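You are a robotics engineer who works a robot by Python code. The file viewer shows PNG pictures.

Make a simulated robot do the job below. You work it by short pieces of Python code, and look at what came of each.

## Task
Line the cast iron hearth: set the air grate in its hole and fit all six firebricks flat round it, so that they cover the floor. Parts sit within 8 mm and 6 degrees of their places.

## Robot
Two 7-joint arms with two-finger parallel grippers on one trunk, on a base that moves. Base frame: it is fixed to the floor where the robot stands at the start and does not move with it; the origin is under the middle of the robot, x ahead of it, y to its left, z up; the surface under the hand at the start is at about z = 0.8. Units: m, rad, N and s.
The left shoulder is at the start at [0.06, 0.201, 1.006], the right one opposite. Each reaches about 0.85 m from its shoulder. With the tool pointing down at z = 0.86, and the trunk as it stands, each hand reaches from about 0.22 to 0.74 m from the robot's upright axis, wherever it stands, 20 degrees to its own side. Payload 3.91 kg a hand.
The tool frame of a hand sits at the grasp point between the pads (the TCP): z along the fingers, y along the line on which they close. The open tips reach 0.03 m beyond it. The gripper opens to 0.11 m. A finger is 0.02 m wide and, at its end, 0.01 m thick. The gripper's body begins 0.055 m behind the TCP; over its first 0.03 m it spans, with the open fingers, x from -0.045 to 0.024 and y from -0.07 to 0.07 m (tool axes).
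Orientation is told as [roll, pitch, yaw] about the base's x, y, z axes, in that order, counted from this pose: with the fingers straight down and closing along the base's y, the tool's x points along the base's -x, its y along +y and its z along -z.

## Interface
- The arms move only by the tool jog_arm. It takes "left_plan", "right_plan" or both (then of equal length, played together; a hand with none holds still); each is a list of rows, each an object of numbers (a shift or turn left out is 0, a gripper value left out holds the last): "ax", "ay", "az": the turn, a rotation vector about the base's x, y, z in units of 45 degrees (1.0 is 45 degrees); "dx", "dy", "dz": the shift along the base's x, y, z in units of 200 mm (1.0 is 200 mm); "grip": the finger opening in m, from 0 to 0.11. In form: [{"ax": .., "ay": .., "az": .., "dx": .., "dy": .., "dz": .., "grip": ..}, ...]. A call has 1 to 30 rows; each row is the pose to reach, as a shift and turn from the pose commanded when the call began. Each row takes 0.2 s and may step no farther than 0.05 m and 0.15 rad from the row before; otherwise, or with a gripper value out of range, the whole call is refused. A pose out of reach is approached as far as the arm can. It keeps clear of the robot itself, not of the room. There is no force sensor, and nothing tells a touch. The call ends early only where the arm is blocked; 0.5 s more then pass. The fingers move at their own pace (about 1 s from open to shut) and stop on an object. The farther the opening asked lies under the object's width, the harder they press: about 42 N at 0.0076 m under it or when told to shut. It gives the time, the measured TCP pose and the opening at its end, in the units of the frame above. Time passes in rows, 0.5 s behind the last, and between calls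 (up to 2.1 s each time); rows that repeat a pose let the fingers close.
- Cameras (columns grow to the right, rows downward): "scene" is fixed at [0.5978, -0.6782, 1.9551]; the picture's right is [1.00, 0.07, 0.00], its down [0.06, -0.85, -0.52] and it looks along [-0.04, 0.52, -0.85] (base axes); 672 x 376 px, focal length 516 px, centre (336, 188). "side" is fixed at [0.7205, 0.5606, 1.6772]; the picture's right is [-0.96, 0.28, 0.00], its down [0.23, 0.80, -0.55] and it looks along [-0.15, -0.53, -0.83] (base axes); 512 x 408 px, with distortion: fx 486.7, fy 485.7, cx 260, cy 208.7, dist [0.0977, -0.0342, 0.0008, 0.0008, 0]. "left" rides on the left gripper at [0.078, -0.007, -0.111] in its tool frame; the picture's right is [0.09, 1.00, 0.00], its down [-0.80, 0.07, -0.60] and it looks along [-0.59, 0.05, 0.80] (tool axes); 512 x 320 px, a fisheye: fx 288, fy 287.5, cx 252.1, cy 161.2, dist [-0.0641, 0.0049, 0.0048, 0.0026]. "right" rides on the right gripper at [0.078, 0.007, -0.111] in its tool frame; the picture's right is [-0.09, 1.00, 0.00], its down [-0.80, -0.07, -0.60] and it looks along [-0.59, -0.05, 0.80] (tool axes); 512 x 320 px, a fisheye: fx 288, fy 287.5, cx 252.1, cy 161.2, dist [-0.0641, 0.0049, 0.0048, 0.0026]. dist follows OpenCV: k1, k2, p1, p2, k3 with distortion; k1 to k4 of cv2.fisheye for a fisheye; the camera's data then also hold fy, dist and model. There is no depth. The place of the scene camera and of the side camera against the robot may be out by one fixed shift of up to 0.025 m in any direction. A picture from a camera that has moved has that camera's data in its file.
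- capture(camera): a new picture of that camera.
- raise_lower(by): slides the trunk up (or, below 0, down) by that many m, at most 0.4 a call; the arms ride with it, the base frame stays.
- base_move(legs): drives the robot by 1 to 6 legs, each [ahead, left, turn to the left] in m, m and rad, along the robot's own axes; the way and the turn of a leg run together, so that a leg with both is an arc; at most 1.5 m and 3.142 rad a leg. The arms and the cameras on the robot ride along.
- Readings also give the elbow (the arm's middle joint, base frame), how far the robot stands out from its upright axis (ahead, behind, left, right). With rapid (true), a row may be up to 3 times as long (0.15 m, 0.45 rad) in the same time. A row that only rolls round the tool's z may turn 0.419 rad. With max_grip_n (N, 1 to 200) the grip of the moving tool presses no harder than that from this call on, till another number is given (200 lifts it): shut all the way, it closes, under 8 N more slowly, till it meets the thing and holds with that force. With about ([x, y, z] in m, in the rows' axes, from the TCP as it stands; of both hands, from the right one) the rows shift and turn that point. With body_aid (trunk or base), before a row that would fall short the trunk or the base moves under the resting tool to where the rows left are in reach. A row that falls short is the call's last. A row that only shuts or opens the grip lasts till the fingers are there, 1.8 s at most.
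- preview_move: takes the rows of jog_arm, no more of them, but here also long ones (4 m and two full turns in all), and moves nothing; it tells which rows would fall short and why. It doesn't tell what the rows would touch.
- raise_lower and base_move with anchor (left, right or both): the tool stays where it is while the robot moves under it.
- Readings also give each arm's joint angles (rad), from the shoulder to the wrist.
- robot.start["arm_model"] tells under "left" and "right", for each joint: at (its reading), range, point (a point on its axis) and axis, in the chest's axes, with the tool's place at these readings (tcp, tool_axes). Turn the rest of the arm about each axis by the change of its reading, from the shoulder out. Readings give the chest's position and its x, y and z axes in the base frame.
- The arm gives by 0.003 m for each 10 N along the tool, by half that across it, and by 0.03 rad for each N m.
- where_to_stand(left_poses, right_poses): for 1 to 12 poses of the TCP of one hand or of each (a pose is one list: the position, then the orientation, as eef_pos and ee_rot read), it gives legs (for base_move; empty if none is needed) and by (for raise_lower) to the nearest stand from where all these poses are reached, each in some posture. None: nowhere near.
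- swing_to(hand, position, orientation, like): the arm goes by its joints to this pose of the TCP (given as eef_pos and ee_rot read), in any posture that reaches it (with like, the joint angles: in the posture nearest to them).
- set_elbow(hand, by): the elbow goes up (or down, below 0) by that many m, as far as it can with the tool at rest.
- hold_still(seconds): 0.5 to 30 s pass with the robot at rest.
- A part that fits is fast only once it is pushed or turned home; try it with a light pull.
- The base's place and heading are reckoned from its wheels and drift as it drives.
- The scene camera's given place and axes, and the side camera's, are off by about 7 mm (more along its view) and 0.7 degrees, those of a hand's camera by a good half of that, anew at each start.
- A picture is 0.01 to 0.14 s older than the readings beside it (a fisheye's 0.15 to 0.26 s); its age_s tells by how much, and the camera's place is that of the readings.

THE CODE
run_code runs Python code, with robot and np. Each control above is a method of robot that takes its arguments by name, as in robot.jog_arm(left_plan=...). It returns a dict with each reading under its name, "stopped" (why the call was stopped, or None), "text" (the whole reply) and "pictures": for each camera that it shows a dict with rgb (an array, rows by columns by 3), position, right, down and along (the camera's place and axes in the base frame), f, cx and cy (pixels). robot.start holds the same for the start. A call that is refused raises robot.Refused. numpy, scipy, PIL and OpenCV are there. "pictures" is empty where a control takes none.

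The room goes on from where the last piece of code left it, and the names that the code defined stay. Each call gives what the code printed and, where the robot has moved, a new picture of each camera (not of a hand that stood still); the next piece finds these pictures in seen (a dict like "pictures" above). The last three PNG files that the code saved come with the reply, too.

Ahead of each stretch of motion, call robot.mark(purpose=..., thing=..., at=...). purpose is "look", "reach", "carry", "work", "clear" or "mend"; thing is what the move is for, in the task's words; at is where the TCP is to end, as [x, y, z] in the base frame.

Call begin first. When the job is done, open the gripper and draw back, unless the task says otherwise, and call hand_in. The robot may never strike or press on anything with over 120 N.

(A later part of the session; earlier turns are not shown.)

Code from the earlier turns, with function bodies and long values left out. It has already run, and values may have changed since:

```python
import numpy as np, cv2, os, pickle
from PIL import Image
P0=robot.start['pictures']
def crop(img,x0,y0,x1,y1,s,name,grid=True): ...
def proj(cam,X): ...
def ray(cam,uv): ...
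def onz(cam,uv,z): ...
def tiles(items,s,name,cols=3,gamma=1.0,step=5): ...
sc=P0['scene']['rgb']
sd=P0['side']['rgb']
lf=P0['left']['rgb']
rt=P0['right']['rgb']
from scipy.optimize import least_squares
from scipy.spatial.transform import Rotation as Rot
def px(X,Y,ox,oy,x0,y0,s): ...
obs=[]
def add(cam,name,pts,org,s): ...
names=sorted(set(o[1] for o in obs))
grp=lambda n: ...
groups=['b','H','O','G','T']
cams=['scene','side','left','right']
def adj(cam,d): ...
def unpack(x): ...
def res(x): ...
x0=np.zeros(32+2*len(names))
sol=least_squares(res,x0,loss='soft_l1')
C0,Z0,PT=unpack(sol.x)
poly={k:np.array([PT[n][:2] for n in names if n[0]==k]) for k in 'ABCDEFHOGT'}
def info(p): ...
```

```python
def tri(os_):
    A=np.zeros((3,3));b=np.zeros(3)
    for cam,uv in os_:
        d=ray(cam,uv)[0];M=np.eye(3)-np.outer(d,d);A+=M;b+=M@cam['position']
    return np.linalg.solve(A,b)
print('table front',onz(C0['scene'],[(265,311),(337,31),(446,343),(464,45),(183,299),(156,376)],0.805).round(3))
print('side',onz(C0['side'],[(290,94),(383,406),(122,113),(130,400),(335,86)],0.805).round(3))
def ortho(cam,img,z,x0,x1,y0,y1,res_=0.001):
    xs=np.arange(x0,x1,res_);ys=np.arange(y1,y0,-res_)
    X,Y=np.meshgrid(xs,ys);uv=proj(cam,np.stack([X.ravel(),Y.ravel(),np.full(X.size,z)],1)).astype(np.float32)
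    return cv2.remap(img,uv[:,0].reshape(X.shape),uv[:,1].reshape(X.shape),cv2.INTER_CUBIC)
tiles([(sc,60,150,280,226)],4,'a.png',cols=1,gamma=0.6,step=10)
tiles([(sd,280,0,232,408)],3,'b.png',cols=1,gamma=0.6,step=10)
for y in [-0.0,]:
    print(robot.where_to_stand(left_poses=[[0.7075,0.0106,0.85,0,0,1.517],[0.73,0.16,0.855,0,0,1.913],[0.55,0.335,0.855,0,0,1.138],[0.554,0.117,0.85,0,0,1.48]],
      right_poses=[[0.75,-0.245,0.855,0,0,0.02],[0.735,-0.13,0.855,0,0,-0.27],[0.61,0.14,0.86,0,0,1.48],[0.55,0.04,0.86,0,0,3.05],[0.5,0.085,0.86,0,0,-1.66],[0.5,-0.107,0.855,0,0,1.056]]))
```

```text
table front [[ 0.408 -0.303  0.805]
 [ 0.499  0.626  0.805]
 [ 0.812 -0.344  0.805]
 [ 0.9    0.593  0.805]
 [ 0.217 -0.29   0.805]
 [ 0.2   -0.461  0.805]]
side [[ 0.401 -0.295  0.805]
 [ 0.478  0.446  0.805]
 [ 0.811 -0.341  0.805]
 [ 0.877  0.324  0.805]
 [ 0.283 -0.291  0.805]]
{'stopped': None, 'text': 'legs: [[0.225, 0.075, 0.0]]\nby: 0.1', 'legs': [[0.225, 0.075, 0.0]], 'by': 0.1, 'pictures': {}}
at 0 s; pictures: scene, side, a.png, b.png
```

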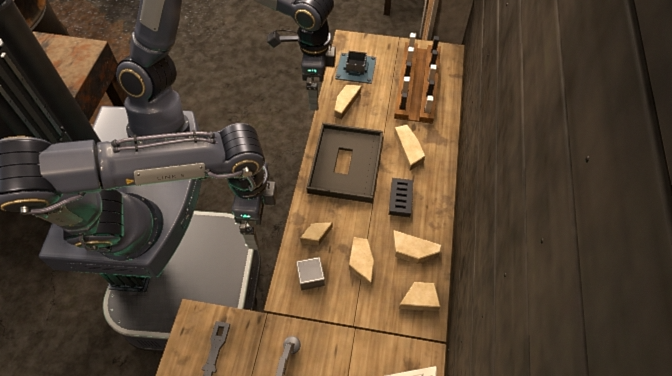

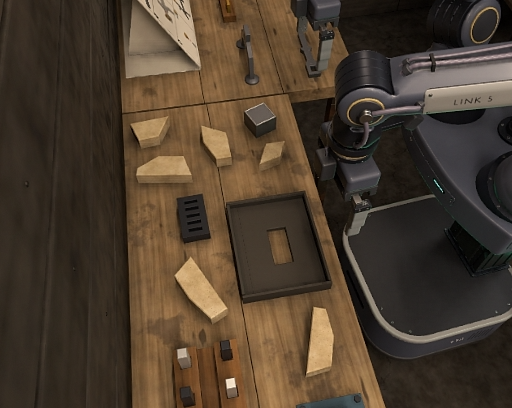

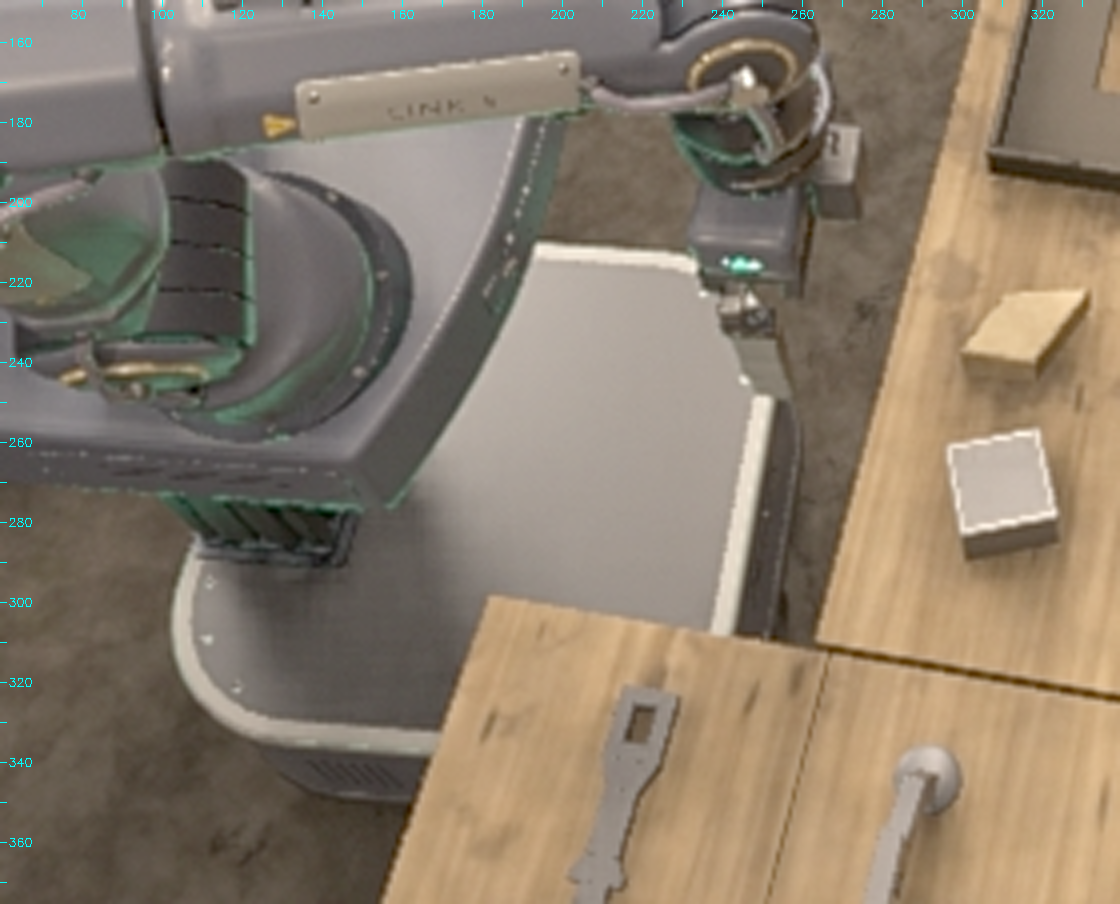

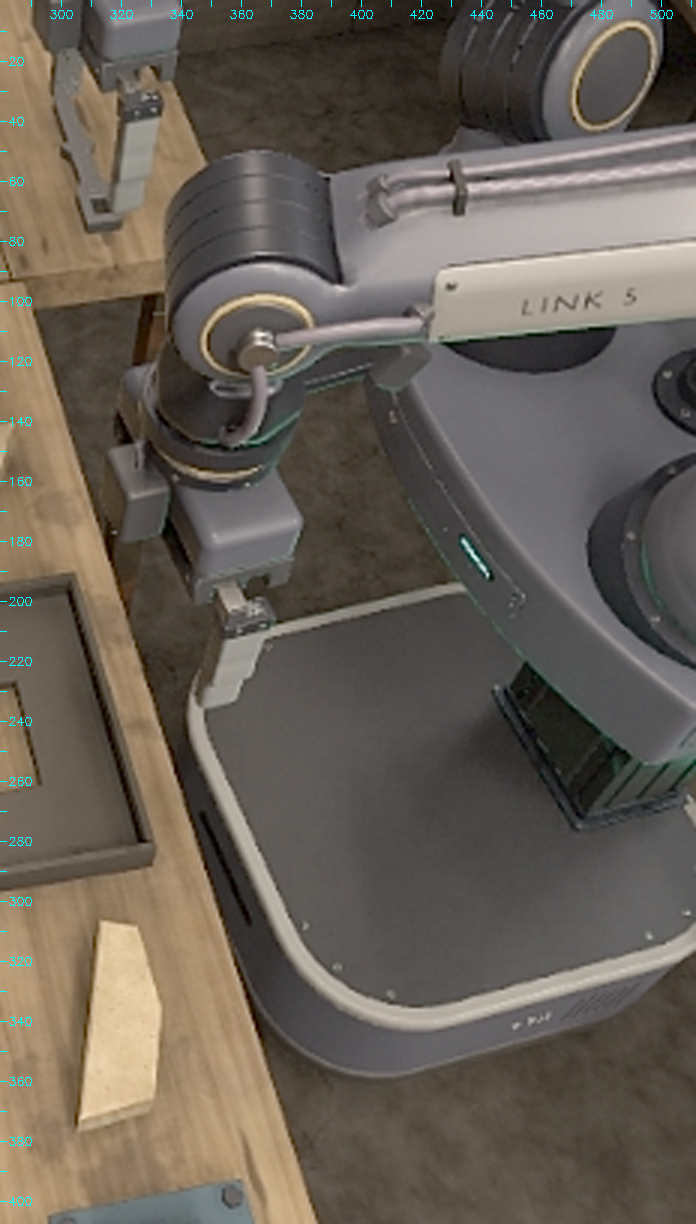

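```python
AM=robot.start['arm_model']
def fk(hand,q,chest):
    m=AM[hand];p=np.array(m['tcp']);R=np.array(m['tool_axes']).T
    pts=[np.array(a) for a in m['point']]
    el=pts[3].copy()
    for j in range(6,-1,-1):
        a=np.array(m['axis'][j]);a=a/np.linalg.norm(a);Rj=Rot.from_rotvec(a*(q[j]-m['at'][j])).as_matrix()
        p=pts[j]+Rj@(p-pts[j]);R=Rj@R
        if j<3: el=pts[j]+Rj@(el-pts[j])
    return p+chest,R,el+chest
R0=np.diag([-1.,1,-1])
def Rtool(rpy): return Rot.from_euler('xyz',rpy).as_matrix()@R0
def ik(hand,p,yaw,chest,q0):
    m=AM[hand];lo,hi=np.array(m['range']).T
    Rt=Rtool([0,0,yaw])
    lo=lo.copy();hi=hi.copy();lo[6]=-9;hi[6]=9
    def f(q):
        P,R,_=fk(hand,q,chest)
        return np.r_[(P-p)*10,Rot.from_matrix(R@Rt.T).as_rotvec()*3,0.02*(q[:6]-q0[:6])]
    s=least_squares(f,np.clip(q0,lo+1e-3,hi-1e-3),bounds=(lo,hi))
    return s.x,np.linalg.norm(s.fun[:3])/10
for h in ['left','right']:
    q=np.array(AM[h]['at']);q2=q.copy();q2[6]+=0.3
    R=fk(h,q2,np.zeros(3))[1];print(h,Rot.from_matrix(R@R0).as_euler('xyz'))
d=np.radians
jobs={'G':('left',(0.7075,0.0106),86.9,(0.554,0.117),84.75),
'Gr':('right',(0.7075,0.0106),86.9,(0.554,0.117),84.75),
'A':('left',(0.55,0.335),65.2,(0.508,0.15),-95.25),
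'B':('left',(0.735,0.155),109.6,(0.56,0.19),-5.25),
'C':('right',(0.5,-0.107),60.5,(0.5,0.085),-95.25),
'D':('right',(0.62,-0.18),85.4,(0.605,0.07),-95.25),
'E':('right',(0.73,-0.13),-15.5,(0.55,0.04),-185.25),
'F':('right',(0.755,-0.245),1.2,(0.61,0.14),84.75)}
for ch in [(0.123,0.0,1.0064),(0.153,0.0,1.0064),(0.153,0,1.08),(0.18,0,1.08)]:
    print(ch)
    for k,(h,p1,y1,p2,y2) in jobs.items():
        out=''
        for p,y in((p1,y1),(p2,y2)):
            q0=np.array(AM[h]['at']);q0[6]+=d(y)*(1 if h=='left' else -1)
            q,e=ik(h,np.r_[p,0.86],d(y),np.array(ch),q0);out+=f' {q.round(2)} {e*1000:.0f} |'
        print(k,out)
for z in [0.2,0.25,0.3,0.35]:
    print(z,onz(C0['scene'],[(252,252),(243,300),(200,211),(150,337),(102,305)],z).round(3)[:,:2].tolist(),onz(C0['side'],[(345,255),(370,308),(440,340),(400,200)],z).round(3)[:,:2].tolist())
```

```text
left [-0.00080478 -0.00226325  0.30000091]
right [ 0.00085032 -0.0022337  -0.30000089]
(0.123, 0.0, 1.0064)
G  [-0.35  1.09  0.02  1.05 -0.37  1.16  2.06] 0 | [-0.26  0.62 -0.    1.87 -0.48  0.8   2.1 ] 0 |
Gr  [-0.35  1.13  0.1   1.   -0.44  1.19 -0.92] 0 | [-0.58  1.02  0.2   1.42 -0.52  1.02 -0.43] 0 |
A  [ 0.1   0.46 -0.23  1.83 -0.33  0.78  1.07] 0 | [-0.23  0.5  -0.03  2.06 -0.51  0.73 -1.05] 0 |
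B  [-0.14  0.99 -0.04  1.07 -0.34  1.14  2.18] 0 | [-0.14  0.55 -0.08  1.88 -0.44  0.79  0.31] 0 |
C  [-0.23  0.55  0.12  2.05 -0.59  0.76 -0.24] 0 | [-0.57  0.89  0.24  1.69 -0.57  0.91  2.83] 0 |
D  [-0.07  0.69  0.03  1.64 -0.47  0.9  -1.08] 0 | [-0.48  1.01  0.16  1.36 -0.5   1.05  2.55] 0 |
E  [-0.13  1.    0.04  1.09 -0.42  1.15  0.62] 0 | [-0.46  0.87  0.19  1.64 -0.55  0.93  4.22] 0 |
F  [ 0.04  1.    0.01  0.95 -0.38  1.21  0.08] 0 | [-0.58  1.16  0.17  1.12 -0.47  1.15 -0.55] 0 |
(0.153, 0.0, 1.0064)
G  [-0.37  1.02  0.03  1.21 -0.39  1.09  2.11] 0 | [-0.28  0.57  0.01  1.98 -0.5   0.76  2.16] 0 |
Gr  [-0.36  1.05  0.11  1.17 -0.46  1.12 -0.85] 0 | [-0.6   0.98  0.22  1.52 -0.54  0.98 -0.35] 0 |
A  [ 0.1   0.4  -0.25  1.94 -0.35  0.74  1.07] 0 | [-0.24  0.45 -0.02  2.16 -0.54  0.69 -0.99] 0 |
B  [-0.15  0.91 -0.05  1.24 -0.36  1.07  2.22] 0 | [-0.15  0.49 -0.08  1.99 -0.47  0.74  0.35] 0 |
C  [-0.24  0.5   0.14  2.15 -0.61  0.72 -0.18] 0 | [-0.59  0.86  0.26  1.78 -0.58  0.88  2.91] 0 |
D  [-0.07  0.62  0.03  1.76 -0.49  0.85 -1.04] 0 | [-0.49  0.96  0.18  1.47 -0.52  1.    2.62] 0 |
E  [-0.14  0.92  0.05  1.25 -0.44  1.08  0.67] 0 | [-0.48  0.83  0.21  1.74 -0.57  0.89  4.3 ] 0 |
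F  [ 0.04  0.9  -0.    1.13 -0.39  1.12  0.11] 0 | [-0.6   1.1   0.19  1.25 -0.49  1.09 -0.48] 0 |
(0.153, 0, 1.08)
G  [-0.33  1.14  0.01  1.23 -0.42  0.94  2.13] 0 | [-0.25  0.76 -0.05  1.99 -0.61  0.55  2.25] 0 |
Gr  [-0.32  1.17  0.09  1.18 -0.49  0.98 -0.83] 0 | [-0.58  1.12  0.18  1.54 -0.61  0.83 -0.31] 0 |
A  [ 0.17  0.58 -0.25  1.95 -0.39  0.52  1.09] 0 | [-0.24  0.67 -0.11  2.18 -0.69  0.45 -0.86] 0 |
B  [-0.1   1.03 -0.05  1.26 -0.38  0.92  2.23] 0 | [-0.12  0.69 -0.12  2.01 -0.56  0.53  0.43] 0 |
C  [-0.24  0.72  0.04  2.17 -0.83  0.5   0.01] 0 | [-0.58  1.02  0.2   1.79 -0.7   0.71  2.99] 0 |
D  [-0.04  0.78 -0.01  1.78 -0.57  0.67 -0.99] 0 | [-0.47  1.1   0.14  1.49 -0.58  0.84  2.66] 0 |
E  [-0.1   1.04  0.03  1.27 -0.47  0.93  0.69] 0 | [-0.46  0.99  0.15  1.75 -0.67  0.72  4.37] 0 |
F  [ 0.08  1.02 -0.01  1.15 -0.41  0.98  0.13] 0 | [-0.58  1.23  0.16  1.26 -0.53  0.95 -0.45] 0 |
(0.18, 0, 1.08)
G  [-0.34  1.09  0.02  1.35 -0.45  0.88  2.19] 0 | [-0.28  0.73 -0.06  2.09 -0.66  0.5   2.33] 0 |
Gr  [-0.34  1.12  0.09  1.31 -0.52  0.92 -0.77] 0 | [-0.61  1.1   0.2   1.62 -0.64  0.79 -0.23] 0 |
A  [ 0.17  0.54 -0.28  2.05 -0.41  0.47  1.09] 0 | [-0.27  0.64 -0.13  2.27 -0.76  0.39 -0.77] 0 |
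B  [-0.11  0.97 -0.06  1.39 -0.41  0.85  2.27] 0 | [-0.13  0.65 -0.14  2.11 -0.61  0.47  0.49] 0 |
C  [-0.26  0.7   0.05  2.26 -0.91  0.47  0.13] 0 | [-0.61  1.    0.22  1.86 -0.73  0.68  3.09] 0 |
D  [-0.05  0.74 -0.01  1.88 -0.61  0.62 -0.93] 0 | [-0.49  1.06  0.15  1.59 -0.61  0.8   2.74] 0 |
E  [-0.11  0.98  0.03  1.4  -0.5   0.87  0.74] 0 | [-0.49  0.96  0.17  1.84 -0.71  0.68  4.46] 0 |
F  [ 0.08  0.95 -0.02  1.29 -0.43  0.91  0.16] 0 | [-0.59  1.19  0.17  1.36 -0.56  0.9  -0.38] 0 |
0.2 [[0.224, 0.112], [0.223, -0.073], [-0.005, 0.268], [-0.066, -0.225], [-0.263, -0.129]] [[0.231, -0.111], [0.225, 0.086], [0.064, 0.235], [-0.042, -0.269]]
0.25 [[0.235, 0.089], [0.234, -0.09], [0.013, 0.241], [-0.047, -0.238], [-0.238, -0.144]] [[0.248, -0.088], [0.242, 0.103], [0.087, 0.246], [-0.016, -0.241]]
0.3 [[0.246, 0.067], [0.245, -0.107], [0.03, 0.214], [-0.028, -0.251], [-0.213, -0.16]] [[0.265, -0.065], [0.259, 0.119], [0.109, 0.257], [0.01, -0.212]]
0.35 [[0.257, 0.044], [0.256, -0.124], [0.048, 0.187], [-0.009, -0.264], [-0.188, -0.176]] [[0.282, -0.042], [0.276, 0.135], [0.132, 0.269], [0.036, -0.184]]
at 0 s; pictures: none, as the robot has not moved
```

```python
def toolcam(hand,rd):
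    cam=rd['pictures'][hand];R=Rtool(rd[hand+'_ee_rot']);p=np.array(rd[hand+'_eef_pos'])
    c=dict(cam);c['position']=R.T@(cam['position']-p)
    for k in('right','down','along'): c[k]=R.T@cam[k]
    return c
TC={h:toolcam(h,robot.start) for h in('left','right')}
for h in TC:
    print(h,[TC[h][k].round(4) for k in('position','right','down','along')])
    print(proj(TC[h],[(0.01,-0.055,0.03),(-0.01,-0.055,0.03),(0.01,0.055,0.03),(-0.01,0.055,0.03),(0,0,0),(0,0,0.02),(0,0,0.05)]).round(1))
tiles([(lf,100,95,70,80),(lf,335,110,70,80),(rt,115,110,70,80),(rt,340,95,70,80)],9,'a.png',cols=2,gamma=0.6)
for z in (0.8,0.85,0.9): print(onz(C0['scene'],[(155,276),(198,190),(60,272)],z).round(3).tolist(),onz(C0['side'],[(495,253),(402,140)],z).round(3).tolist())
```

```text
left [array([ 0.0778, -0.0063, -0.1124]), array([0.0891, 0.996 , 0.0011]), array([-0.8001,  0.0722, -0.5955]), array([-0.5932,  0.0522,  0.8034])]
[[155.6 100.9]
 [158.1 131. ]
 [347.3 116.2]
 [339.2 144.7]
 [251.  152.3]
 [251.1 131. ]
 [251.3 106.7]]
right [array([ 0.0787,  0.0054, -0.1111]), array([-0.0876,  0.9961, -0.0017]), array([-0.7998, -0.0714, -0.5961]), array([-0.5939, -0.0509,  0.8029])]
[[157.6 118. ]
 [165.7 146.6]
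 [350.3 103. ]
 [347.6 133.2]
 [254.9 155. ]
 [254.5 133.2]
 [254.1 108.5]]
[[0.137, -0.238, 0.8], [0.185, 0.004, 0.8], [-0.09, -0.246, 0.8]] [[0.149, 0.24, 0.8], [0.195, -0.082, 0.8]]
[[0.157, -0.257, 0.85], [0.204, -0.026, 0.85], [-0.059, -0.264, 0.85]] [[0.182, 0.259, 0.85], [0.226, -0.045, 0.85]]
[[0.178, -0.276, 0.9], [0.222, -0.055, 0.9], [-0.029, -0.283, 0.9]] [[0.215, 0.277, 0.9], [0.256, -0.007, 0.9]]
at 0 s; pictures: a.png
```

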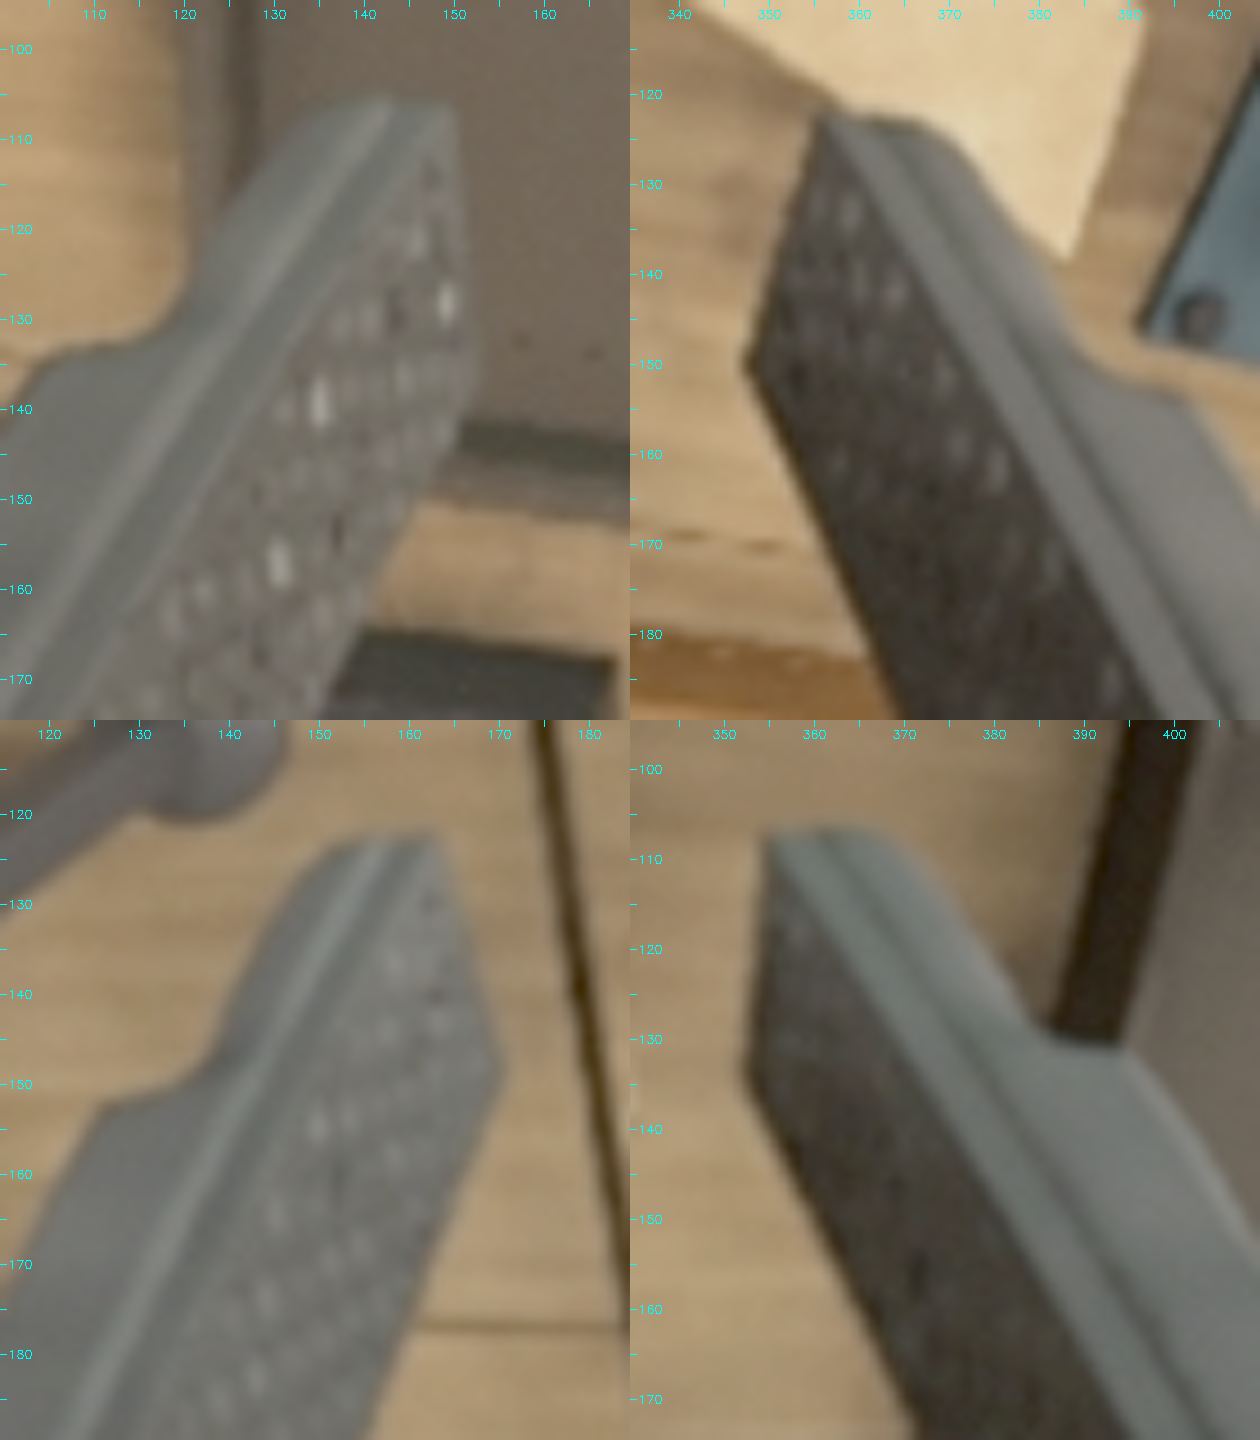

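```python
tipobs={'left':[(149.8,105.8),(152.5,137.5),(355.2,121.8),(347,150.5)],'right':[(163.2,121.3),(170.3,149),(354.5,106.3),(352.3,135.5)]}
tipP=np.array([(0.01,-0.055,0.03),(-0.01,-0.055,0.03),(0.01,0.055,0.03),(-0.01,0.055,0.03)])
def res2(x):
    r=list(res(x));C,z,Pn=unpack(x)
    for h in('left','right'):
        R=Rtool(robot.start[h+'_ee_rot']);p=np.array(robot.start[h+'_eef_pos'])
        r+=list(((proj(C[h],tipP@R.T+p)-tipobs[h])/0.6).ravel())
    return np.array(r)
sol=least_squares(res2,sol.x,loss='soft_l1');C0,Z0,PT=unpack(sol.x)
print(np.round(sol.x[:24].reshape(4,6),4),Z0,sol.x[29:32],np.std(sol.fun));print(sol.fun[-16:].round(1))
poly={k:np.array([PT[n][:2] for n in names if n[0]==k]) for k in 'ABCDEFHOGT'}
for k,p in poly.items(): print(k,info(p))
```

```text
[[ 0.0021  0.0037 -0.0281  0.0094  0.0031  0.0028]
 [ 0.0021  0.0013 -0.0232 -0.0001  0.0004  0.0062]
 [ 0.0031 -0.0018 -0.0119  0.0096  0.0006 -0.0013]
 [-0.0022 -0.0022 -0.0002 -0.0022 -0.001  -0.0035]] {'b': np.float64(0.8265693405588085), 'H': np.float64(0.8235471973403873), 'O': np.float64(0.8071663637105116), 'G': np.float64(0.8237478172528117), 'T': np.float64(0.7987107781845872)} [ 0.0018146   0.00212485 -0.02343151] 0.7486727427212313
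[-0.3 -0.3  0.6  0.5  0.4 -1.4 -1.1  0.9 -0.5 -0.7  1.   0.5  0.4 -0.4
 -0.8  0.4]
A L [ 51.8  49.6  23.7 117.5  44. ] dir [-115.4  -95.4  -25.1   65.1 -179.5] ang [115.8 160.  109.7  89.8  64.6] area 3944 c [0.5422 0.3171]
B L [128.5  49.   55.8  56.   34.2] dir [ -70.5   40.7  109.8  121.1 -160.6] ang [ 89.8  68.9 110.8 168.8 101.7] area 5134 c [0.7305 0.1747]
C L [45.4 43.7 58.  50.7] dir [-119.2   -3.8   60.5 -171. ] ang [128.2  64.6 115.7  51.4] area 2044 c [ 0.5035 -0.1093]
D L [72.3 62.8 50.6 58.5 32.5] dir [-94.7 -35.1  84.7 107.7 176.5] ang [ 91.2 120.4  60.2 157.  111.2] area 4242 c [ 0.62   -0.1669]
E L [ 56.3  54.5  54.5  17.1 116.9] dir [-83.4 -15.6  24.6  75.8 164.4] ang [ 67.9 112.2 139.8 128.8  91.3] area 4831 c [ 0.7469 -0.1334]
F L [63.8 87.9 56.1 43.7] dir [-119.9    1.1  102.7 -178.4] ang [121.5  58.9  78.4 101.2] area 3602 c [ 0.7555 -0.2474]
H L [213.4 168.3 214.2 168.3] dir [-95.3  -5.5  84.7 174.8] ang [90.1 90.2 89.8 89.9] area 35994 c [0.5621 0.1097]
O L [82.6 38.1 82.2 38.1] dir [-95.6  -4.4  84.4 175. ] ang [90.7 88.7 91.3 89.3] area 3139 c [0.5547 0.1145]
G L [98.  54.  97.3 54.2] dir [-93.2  -3.1  86.7 176.2] ang [89.4 89.9 90.2 90.5] area 5284 c [0.7075 0.008 ]
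T L [214.4 168.9 216.  167.3] dir [-95.4  -5.8  85.1 174.7] ang [90.  90.5 89.1 90.4] area 36182 c [0.5626 0.1103]
at 0 s; pictures: none, as the robot has not moved
```

```python
LOG=[]
def show(r):
    print({k:r[k] for k in r if k not in('text','pictures','arm_model','chest axes','stands out')})
robot.mark(purpose='reach',thing='air grate',at=[0.614,0.19,1.0455])
r=robot.base_move(legs=[[0.13,0.02,0.0]]);show(r);last=r
print(r['pictures'].keys())
```

```text
{'stopped': None, 'time_s': 1.6, 'left_eef_pos': [0.6153, 0.1895, 1.0458], 'left_ee_rot': [0.0, 0.001, 0.002], 'left_finger_gap': 0.1098, 'left_joint angles': [-0.276, 0.422, -0.017, 1.433, -0.337, 1.389, 0.337], 'left_elbow': [0.3217, 0.2916, 1.3063], 'right_eef_pos': [0.5334, -0.1701, 1.0473], 'right_ee_rot': [-0.001, 0.005, 0.0], 'right_finger_gap': 0.1101, 'right_joint angles': [-0.183, 0.18, 0.101, 1.731, -0.363, 1.347, 0.386], 'right_elbow': [0.2457, -0.2858, 1.3232], 'trunk travel left (down, up)': [-0.45, 0.14], 'robot x, y, heading': [0.1316, 0.0172, 0.005], 'chest position': [0.132, 0.0194, 1.0058]}
dict_keys([])
at 2 s; pictures: scene, right, left, side
```

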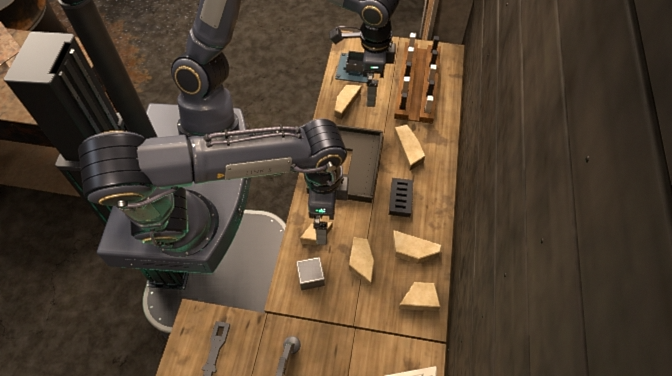

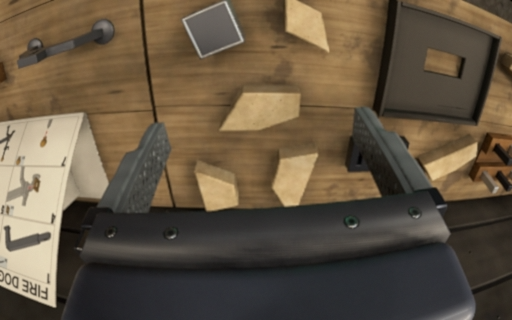

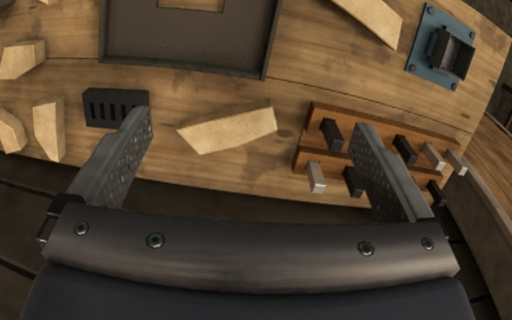

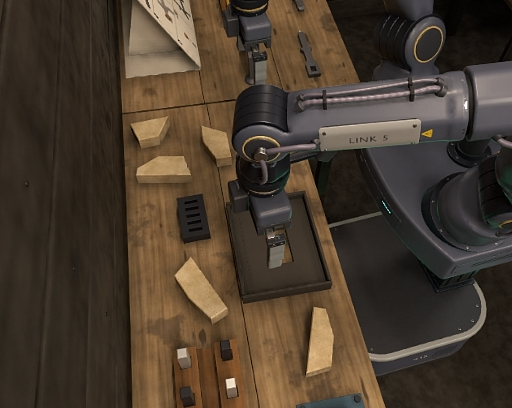

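```python
P1={k:dict(v) for k,v in seen.items()}
rd=dict(last);rd['pictures']=P1
for h in('left','right'):
    c=toolcam(h,rd);print(h,[c[k].round(4) for k in('position','right','down','along')])
    for rr in (robot.start,last):
        Rc=np.array(rr['chest axes']).T
        p,R,_=fk(h,rr[h+'_joint angles'],np.zeros(3));print((Rc@p+rr['chest position']).round(4),rr[h+'_eef_pos'])
c=robot.capture(camera='left');print(c.keys());print(c['text']);print({k:v for k,v in c['pictures']['left'].items() if k!='rgb'});print({k:v for k,v in P1['left'].items() if k!='rgb'})
print(np.std(c['pictures']['left']['rgb'].astype(float)-P1['left']['rgb']))
```

```text
left [array([ 0.0794, -0.0059, -0.1125]), array([ 8.820e-02,  9.962e-01, -1.000e-04]), array([-0.8018,  0.071 , -0.5934]), array([-0.5911,  0.0525,  0.8048])]
[0.4844 0.1706 1.0475] [0.484, 0.1697, 1.0455]
[0.6132 0.1901 1.0476] [0.6153, 0.1895, 1.0458]
right [array([ 0.0778,  0.0054, -0.1121]), array([-0.0874,  0.9962, -0.0024]), array([-0.7993, -0.0716, -0.5965]), array([-0.5944, -0.0502,  0.8026])]
[ 0.4021 -0.1907  1.0485] [0.4033, -0.1895, 1.0477]
[ 0.5324 -0.1705  1.0483] [0.5334, -0.1701, 1.0473]
dict_keys(['stopped', 'text', 'taken', 'pictures'])
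taken
{'position': array([0.536 , 0.1834, 1.1584]), 'right': array([-9.02e-02,  9.96e-01,  2.00e-04]), 'down': array([0.8022, 0.0726, 0.5926]), 'along': array([ 0.5902,  0.0537, -0.8054]), 'f': 288.0, 'cx': 252.1, 'cy': 161.2, 'fy': 287.5, 'dist': array([-0.0641,  0.0049,  0.0048,  0.0026]), 'model': 'fisheye', 'age_s': 0.228}
{'position': array([0.536 , 0.1834, 1.1584]), 'right': array([-9.02e-02,  9.96e-01,  2.00e-04]), 'down': array([0.8022, 0.0726, 0.5926]), 'along': array([ 0.5902,  0.0537, -0.8054]), 'f': 288.0, 'cx': 252.1, 'cy': 161.2, 'fy': 287.5, 'dist': array([-0.0641,  0.0049,  0.0048,  0.0026]), 'model': 'fisheye', 'age_s': 0.228}
2.5391160578817438
at 2 s; pictures: none, as the robot has not moved
```

```python
src=r'''
from scipy.ndimage import map_coordinates, gaussian_filter
def rot2(a): return np.array([[np.cos(a),-np.sin(a)],[np.sin(a),np.cos(a)]])
def rv(v): return cv2.Rodrigues(np.asarray(v,float))[0]
def rect(a,b): return np.array([(-a,b),(-a,-b),(a,-b),(a,b)])
def setp(k,v,s,m=None):
    v=np.array(v,float);PAR[k]=v.copy();PRI[k]=(v.copy() if m is None else np.array(m,float),np.broadcast_to(np.array(s,float),v.shape).copy())
def toolpose(V,P):
    d=P['v_'+V['id']];p=V['p']+d[:3];R=rv(d[3:])@V['R']
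    if V.get('ep',1)==0:
        b=P['base'];Rb=rv([0,0,b[2]]);p=Rb@p+np.r_[b[:2],0];R=Rb@R
    return p,R
def handcam(h,P): return adj(NOM[h],P['he_'+h])
def camof(V,P):
    if V['cam'] in('scene','side'): return adj(P0[V['cam']],P['c_'+V['cam']])
    p,R=toolpose(V,P);c=handcam(V['cam'],P)
    c['position']=p+R@c['position']
    for k in('right','down','along'): c[k]=R@c[k]
    return c
def shape(k,P):
    # outline about the part's own origin (z=0 at its top), and its height
    if k=='G': return rect(*P['G_dim']),P['z'][4]-P['z'][3]
    return P['s_'+k].reshape(-1,2),P['z'][1]
def objpose(k,st,V,P):
    # st: name of a pose parameter; 'h' poses ride with a tool
    d=P[st];z=P['z']
    if st[0]=='h':
        p,R=toolpose(V,P)
        return p+R@R0@d[:3],R@R0@rv([d[3],d[4],0])@rv([0,0,d[5]])
    if k=='G': zt=z[0]+z[4]
    else: zt=z[0]+z[1]+(z[3] if st[0]=='p' else 0)
    if len(d)==6: return np.r_[d[:2],zt+d[3]],rv([d[4],d[5],0])@rv([0,0,d[2]])
    return np.r_[d[:2],zt],rv([0,0,d[2]])
def ring(pl,z): return np.c_[pl,np.full(len(pl),z)]
def geom(V,P):
    # returns dict of named vertex rings in the world
    g={};z=P['z']
    for k,st in V['st'].items():
        pl,h=shape(k,P);p,R=objpose(k,st,V,P)
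        g[k+'t']=ring(pl,0)@R.T+p;g[k+'b']=ring(pl,-h)@R.T+p
    hp=P['H'];R=rv([0,0,hp[2]]);p=np.r_[hp[:2],z[0]];a,b,w=P['H_dim'];o=P['O']
    W=lambda pl,zz: ring(pl,zz)@R.T+p
    g['Ht']=W(rect(a+w,b+w),z[2]);g['Hb']=W(rect(a+w,b+w),0);g['It']=W(rect(a,b),z[2]);g['Ib']=W(rect(a,b),z[3])
    g['Ot']=W(rect(o[2],o[3])+o[:2],z[3]);g['Ob']=W(rect(o[2],o[3])+o[:2],0)
    return g
def prism(top,bot):
    c=np.r_[top,bot].mean(0);n=len(top);pl=[]
    fs=[(top[0],top[1],top[2]),(bot[0],bot[1],bot[2])]+[(top[i],top[(i+1)%n],bot[i]) for i in range(n)]
    for a,b,d in fs:
        N=np.cross(b-a,d-a);N/=np.linalg.norm(N)
        if N@(c-a)>0: N=-N
        pl.append(np.r_[N,N@a])
    return np.array(pl)
def solids(V,P,g):
    S=[prism(g[k+'t'],g[k+'b']) for k in V['st']]
    for i in range(4):
        j=(i+1)%4
        t=np.array([g['Ht'][i],g['Ht'][j],g['It'][j],g['It'][i]]);b=t.copy();b[:,2]=g['Hb'][0,2];S.append(prism(t,b))
        t=np.array([g['Ib'][i],g['Ib'][j],g['Ot'][j],g['Ot'][i]]);b=t.copy();b[:,2]=g['Hb'][0,2];S.append(prism(t,b))
    return S
def hidden(S,o,X):
    D=X-o;L=np.linalg.norm(D,axis=1);hid=np.zeros(len(X),bool)
    for pl in S:
        den=D@pl[:,:3].T;num=(pl[:,3]-0.00015)-pl[:,:3]@o
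        with np.errstate(divide='ignore',invalid='ignore'): t=num/den
        t0=np.where(den<0,t,-1).max(1);t1=np.where(den>0,t,9).min(1)
        hid|=(t0<t1)&(t0<1-0.0004/L)&(t1>0)
    return hid
BODY={'left':[(0,250),(40,205),(55,188),(84,190),(90,203),(250,216),(405,216),(440,213),(462,260),(512,300),(512,320),(0,320)],
      'right':[(0,300),(75,240),(84,205),(112,205),(250,204),(400,190),(438,184),(452,225),(512,290),(512,320),(0,320)]}
def maskof(V,P):
    m=np.zeros(V['img'].shape[:2],np.uint8);h=V['cam']
    if h in BODY:
        cv2.fillPoly(m,[np.array(BODY[h],np.int32)],1);c=handcam(h,P);g=V['gap']/2
        for s in(-1,1):
            for z0,z1,t in((0.03,0.005,0.011),(0.008,-0.025,0.018),(-0.025,-0.06,0.022)):
                uv=proj(c,[(x,s*(g+y),z) for x in(-0.0105,0.0105) for y in(0,t) for z in(z0,(z0+z1)/2,z1)])
                cv2.fillConvexPoly(m,cv2.convexHull(np.round(uv).astype(np.int32)),1)
        m=cv2.dilate(m,np.ones((7,7),np.uint8))
    for pl in V.get('mask',[]): cv2.fillPoly(m,[np.array(pl,np.int32)],1)
    m[:4]=1;m[-4:]=1;m[:,:4]=1;m[:,-4:]=1
    return m
def samples(V,P,step=2.5):
    g=geom(V,P);cam=camof(V,P);S=solids(V,P,g);m=maskof(V,P);rows=[]
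    ed=[]
    for k,v in g.items():
        n=len(v)
        for i in range(n):
            ed.append((k,i,k,(i+1)%n))
            if k[1]=='t': ed.append((k,i,k[0]+'b',i))
    out=[]
    for ei,e in enumerate(ed):
        a,b=g[e[0]][e[1]],g[e[2]][e[3]];uv=proj(cam,[a,(a+b)/2,b]);L=np.hypot(*(uv[1]-uv[0]))+np.hypot(*(uv[2]-uv[1]))
        n=int(min(L/1.0,500))
        if n<2: continue
        t=(np.arange(n)+0.5)/n;X=a+(b-a)*t[:,None];uv=proj(cam,X);d=proj(cam,X+(b-a)*1e-3)-uv;d/=np.linalg.norm(d,axis=1,keepdims=True)
        ok=(uv[:,0]>0)&(uv[:,0]<m.shape[1]-1)&(uv[:,1]>0)&(uv[:,1]<m.shape[0]-1)&((X-cam['position'])@cam['along']>0)
        if not ok.any(): continue
        ok[ok]&=m[np.round(uv[ok,1]).astype(int),np.round(uv[ok,0]).astype(int)]==0
        ok&=~hidden(S,cam['position'],X)
        for i in np.where(ok)[0]: out.append((ei,t[i],*uv[i],-d[i,1],d[i,0],i))
    return ed,np.array(out).reshape(-1,7)
from scipy.spatial import cKDTree
def measure(V,P,rng=2.5,sep=2.6,every=3,thr=3.0):
    ed,s=samples(V,P)
    if 'f' not in V: V['f']=gaussian_filter(V['img'].astype(float),(0.6,0.6,0))
    T=cKDTree(s[:,2:4]);ob=[];ds=np.arange(-rng-0.5,rng+0.51,0.25)
    for r_ in s[s[:,6]%every==1]:
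        ei=int(r_[0]);e=ed[ei]
        if e[0]!=e[2] or e[0] in V.get('skip',()): continue
        nb=T.query_ball_point(r_[2:4],sep)
        if any(s[j,0]!=ei for j in nb): continue
        nb=T.query_ball_point(r_[2:4],2*rng+1);n=r_[4:6];tg=np.array([n[1],-n[0]])
        lo,hi=-rng,rng
        for j in nb:
            dd=s[j,2:4]-r_[2:4]
            if s[j,0]!=ei and abs(dd@tg)<1.5:
                q=dd@n
                if q>0: hi=min(hi,q/2)
                else: lo=max(lo,q/2)
        pts=r_[2:4]+ds[:,None,None]*n+np.array([-1,0,1])[None,:,None]*tg
        pr=np.stack([map_coordinates(V['f'][:,:,c],[pts[...,1],pts[...,0]],order=1,mode='nearest').mean(1) for c in range(3)],1)
        gr=np.linalg.norm(pr[4:]-pr[:-4],axis=1)/np.sqrt(3);dd=ds[2:-2]
        ok=(dd>=lo)&(dd<=hi);i=np.argmax(np.where(ok,gr,-1))
        if i==0 or i==len(dd)-1 or not(ok[i-1] and ok[i+1]) or gr[i]<thr: continue
        w=np.clip(gr-0.7*gr[i],0,None)*(np.abs(dd-dd[i])<1.3);off=(w*dd).sum()/w.sum()
        sig=0.25*np.sqrt(1+(8/gr[i])**2)*(2.5 if e[0][1]=='b' else 1)
        ob.append((ei,r_[1],*(r_[2:4]+off*n),*n,sig))
    V['ed']=ed;V['ob']=np.array(ob).reshape(-1,7)
    ob=V['ob']
    # edges share their errors: cap the weight of each
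    for ei in np.unique(ob[:,0]):
        k=ob[:,0]==ei;ob[k,6]*=np.sqrt(max(1,k.sum()/5))
def vres(V,P,raw=False):
    g=geom(V,P);ob=V['ob'];r=[]
    if len(ob):
        A=np.array([g[e[0]][e[1]] for e in V['ed']]);B=np.array([g[e[2]][e[3]] for e in V['ed']]);i=ob[:,0].astype(int)
        X=A[i]+(B[i]-A[i])*ob[:,1:2];e=((proj(camof(V,P),X)-ob[:,2:4])*ob[:,4:6]).sum(1)
        if raw: return e
        r.append(e/ob[:,6])
    if 'tips' in V:
        gp=V['gap']/2;t=np.array([(0.01,-gp,0.03),(-0.01,-gp,0.03),(0.01,gp,0.03),(-0.01,gp,0.03)])
        r.append(((proj(handcam(V['cam'],P),t)-V['tips'])/0.5).ravel())
    return np.concatenate(r) if r else np.zeros(0)
def deps(V):
    k=['z','H','H_dim','O','G_dim']+list(V['st'].values())+['s_'+a for a in V['st'] if a!='G']
    if V['cam'] in('scene','side'): return k+['c_'+V['cam']]
    return k+['he_'+V['cam'],'v_'+V['id']]+(['base'] if V.get('ep',1)==0 else [])
def solve(views,free=None,it=3,verbose=True):
    keys=sorted(set(k for V in views for k in deps(V) if free is None or k in free))
    ix={};n=0
    for k in keys: ix[k]=n;n+=len(PAR[k])
    for _ in range(it):
        Hs=np.zeros((n,n));gv=np.zeros(n)
        for k in keys:
            m,s=PRI[k];i=np.arange(ix[k],ix[k]+len(m));Hs[i,i]+=1/s**2;gv[i]+=(PAR[k]-m)/s**2
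        for V in views:
            r0=vres(V,PAR)
            if not len(r0): continue
            w=np.ones(len(r0))
            if len(V['ob']):
                e=vres(V,PAR,True);w[:len(e)]=1/(1+(e/max(0.45,1.5*np.median(np.abs(e))))**2)
            cols=[];J=[]
            for k in deps(V):
                if k not in ix: continue
                for j in range(len(PAR[k])):
                    PAR[k][j]+=1e-6;J.append((vres(V,PAR)-r0)/1e-6);PAR[k][j]-=1e-6;cols.append(ix[k]+j)
            if not cols: continue
            J=np.array(J).T;Hs[np.ix_(cols,cols)]+=J.T@(J*w[:,None]);gv[cols]+=J.T@(w*r0)
        dx=-np.linalg.solve(Hs,gv)
        for k in keys: PAR[k]+=dx[ix[k]:ix[k]+len(PAR[k])]
    cov=np.linalg.inv(Hs)
    for k in keys: SD[k]=np.sqrt(np.diag(cov))[ix[k]:ix[k]+len(PAR[k])]
    if verbose: print(' '.join(f"{V['id']}:{len(V['ob'])}/{np.median(np.abs(vres(V,PAR,True))):.2f}" for V in views if len(V['ob'])))
def overlay(V,name,box=None,s=3,gamma=0.7,pts=False):
    img=V['img'];x0,y0,x1,y1=box or (0,0,img.shape[1],min(img.shape[0],240) if V['cam'] in BODY else img.shape[0])
    c=np.ascontiguousarray(cv2.resize((255*(img[y0:y1,x0:x1]/255.)**gamma).astype(np.uint8),None,fx=s,fy=s,interpolation=cv2.INTER_CUBIC))
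    ed,sm=samples(V,PAR)
    for r_ in sm[sm[:,6]%3==0]: cv2.circle(c,(int((r_[2]-x0+.5)*s),int((r_[3]-y0+.5)*s)),1,(0,255,0),-1)
    if pts:
        for r_ in V['ob']: cv2.circle(c,(int((r_[2]-x0+.5)*s),int((r_[3]-y0+.5)*s)),1,(255,0,0),-1)
    Image.fromarray(c).save(name)
def addview(id_,h,pic,rd,st,ep=1,n=3):
    cam=pic;img=pic['rgb'].astype(float)
    for i in range(n-1): img=img+robot.capture(camera=h)['pictures'][h]['rgb']
    V=dict(id=id_,cam=h,img=np.round(img/n).astype(np.uint8),st=dict(st),ep=ep)
    if h in BODY:
        M=np.stack([cam['right'],cam['down'],cam['along']],1);N=np.stack([NOM[h][k] for k in('right','down','along')],1)
        Ra=Rot.from_matrix(M@N.T);Rb=Rot.from_matrix(Rtool(rd[h+'_ee_rot']));R=Rot.concatenate([Ra,Rb]).mean().as_matrix()
        pa=cam['position']-R@NOM[h]['position'];pb=np.array(rd[h+'_eef_pos'])
        V.update(p=(pa+pb)/2,R=R,gap=rd[h+'_finger_gap'],pa=pa,pb=pb)
        setp('v_'+id_,np.zeros(6),[0.0007]*3+[0.002]*3)
    VIEWS[id_]=V;return V
'''
open('fit.py','w').write(src);exec(src)
PAR={};PRI={};SD={};VIEWS={}
NOM={}
for h,sg in(('left',-1),('right',1)):
    c=dict(P0[h]);del c['rgb'];c['position']=np.array([0.078,0.007*sg,-0.111])
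    al=np.array([-0.5932,-0.0516*sg,0.8034]);ri=np.array([-0.0880*sg,0.9961,0]);al/=np.linalg.norm(al);ri-=al*(al@ri);ri/=np.linalg.norm(ri)
    c.update(along=al,right=ri,down=np.cross(al,ri));NOM[h]=c
for i,c in enumerate(['scene','side']): setp('c_'+c,sol.x[6*i:6*i+6],[0.015]*3+[0.012]*3,np.zeros(6))
setp('base',[0,0,0],[0.004,0.004,0.006])
setp('z',[0.7987,0.0279,0.0248,0.0085,0.025],[0.01,0.003,0.003,0.002,0.003]) # table, brick, rim, floor, grate
setp('H',[0.5621,0.1097,np.radians(-5.3)],[0.02,0.02,0.05]);setp('H_dim',[0.0782,0.101,0.006],0.003);setp('O',[-0.0078,0.004,0.019,0.0412],0.003)
setp('G_dim',[0.027,0.0488],0.003);setp('iG',[0.7075,0.008,np.radians(-3.3)],[0.02,0.02,0.05])
def centroid(p):
    q=np.roll(p,-1,0);cr=p[:,0]*q[:,1]-p[:,1]*q[:,0];return ((p+q)*cr[:,None]).sum(0)/(3*cr.sum())
WALL={'A':3,'B':0,'C':2,'D':0,'E':4,'F':1}
for k in 'ABCDEF':
    p=poly[k];c=centroid(p);i=WALL[k];e=p[(i+1)%len(p)]-p[i];a=np.arctan2(e[1],e[0])
    setp('s_'+k,((p-c)@rot2(a)).ravel(),0.002);setp('i'+k,[*c,a],[0.02,0.02,0.1])
STATE={k:'i'+k for k in 'ABCDEFG'}
for c in('scene','side'): addview(c+'0',c,P0[c],None,STATE,n=1)
for h in('left','right'):
    V=addview(h[0]+'0',h,P0[h],robot.start,STATE,ep=0,n=1);V['tips']=np.array(tipobs[h])
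    c=C0[h];R=V['R'];M=R.T@np.stack([c['right'],c['down'],c['along']],1);N=np.stack([NOM[h][k] for k in('right','down','along')],1)
    setp('he_'+h,np.r_[R.T@(c['position']-V['p'])-NOM[h]['position'],Rot.from_matrix(M@N.T).as_rotvec()],[0.005]*3+[0.007]*3,np.zeros(6))
    V=addview(h[0]+'1',h,P1[h],last,STATE)
vs=list(VIEWS.values())
for V in vs: measure(V,PAR,rng=3)
solve(vs)
for k in range(2):
    for V in vs: measure(V,PAR,rng=2)
    solve(vs)
def rep(*ks):
    for k in ks: print(k,(PAR[k]*1000).round(1),'+-',(SD.get(k,0*PAR[k])*1000).round(1))
rep('z','H','H_dim','O','G_dim','iG','base','he_left','he_right','v_l0','v_r0','v_l1','v_r1')
overlay(VIEWS['l1'],'a.png');overlay(VIEWS['r1'],'b.png');overlay(VIEWS['l0'],'c.png')
```

```text
scene0:246/0.13 side0:400/0.14 l0:642/0.21 l1:447/0.23 r0:248/0.14 r1:470/0.20
scene0:251/0.13 side0:412/0.14 l0:659/0.18 l1:460/0.20 r0:239/0.13 r1:468/0.19
scene0:250/0.11 side0:403/0.13 l0:606/0.15 l1:426/0.16 r0:240/0.10 r1:452/0.17
z [798.4  27.8  25.2   6.7  25.7] +- [0.9 0.3 0.3 0.4 0.3]
H [564.1 108.9 -96.9] +- [0.7 0.6 2.1]
H_dim [ 79.5 103.    5.3] +- [0.2 0.2 0.1]
O [-7.1  4.2 17.8 41.2] +- [0.2 0.2 0.2 0.2]
G_dim [27.4 49.5] +- [0.2 0.2]
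iG [710.1   6.2 -58.6] +- [0.8 0.6 4.8]
base [ 1.1 -0.6 -0. ] +- [0.8 1.2 1.8]
he_left [-3.3 -0.2 10.7 -4.3 -0.5  2.1] +- [0.3 0.3 0.4 1.5 1.9 1.8]
he_right [ 3.1 -3.2  0.3  4.6 -3.9  4.2] +- [0.4 0.4 0.4 1.6 2.1 1.8]
v_l0 [ 0.2  0.2 -0.5  0.6  0.1  0.1] +- [0.6 0.6 0.5 1.4 1.6 1.6]
v_r0 [-0.1 -0.3 -0.1  0.3  0.7  0.2] +- [0.6 0.6 0.5 1.5 1.7 1.6]
v_l1 [-0.2 -0.3  0.6 -0.2  0.  -0.7] +- [0.6 0.6 0.5 1.4 1.6 1.6]
v_r1 [ 0.1  0.4  0.1 -0.9 -1.1  0.2] +- [0.6 0.6 0.5 1.5 1.7 1.6]
at 2 s; pictures: a.png, b.png, c.png
```

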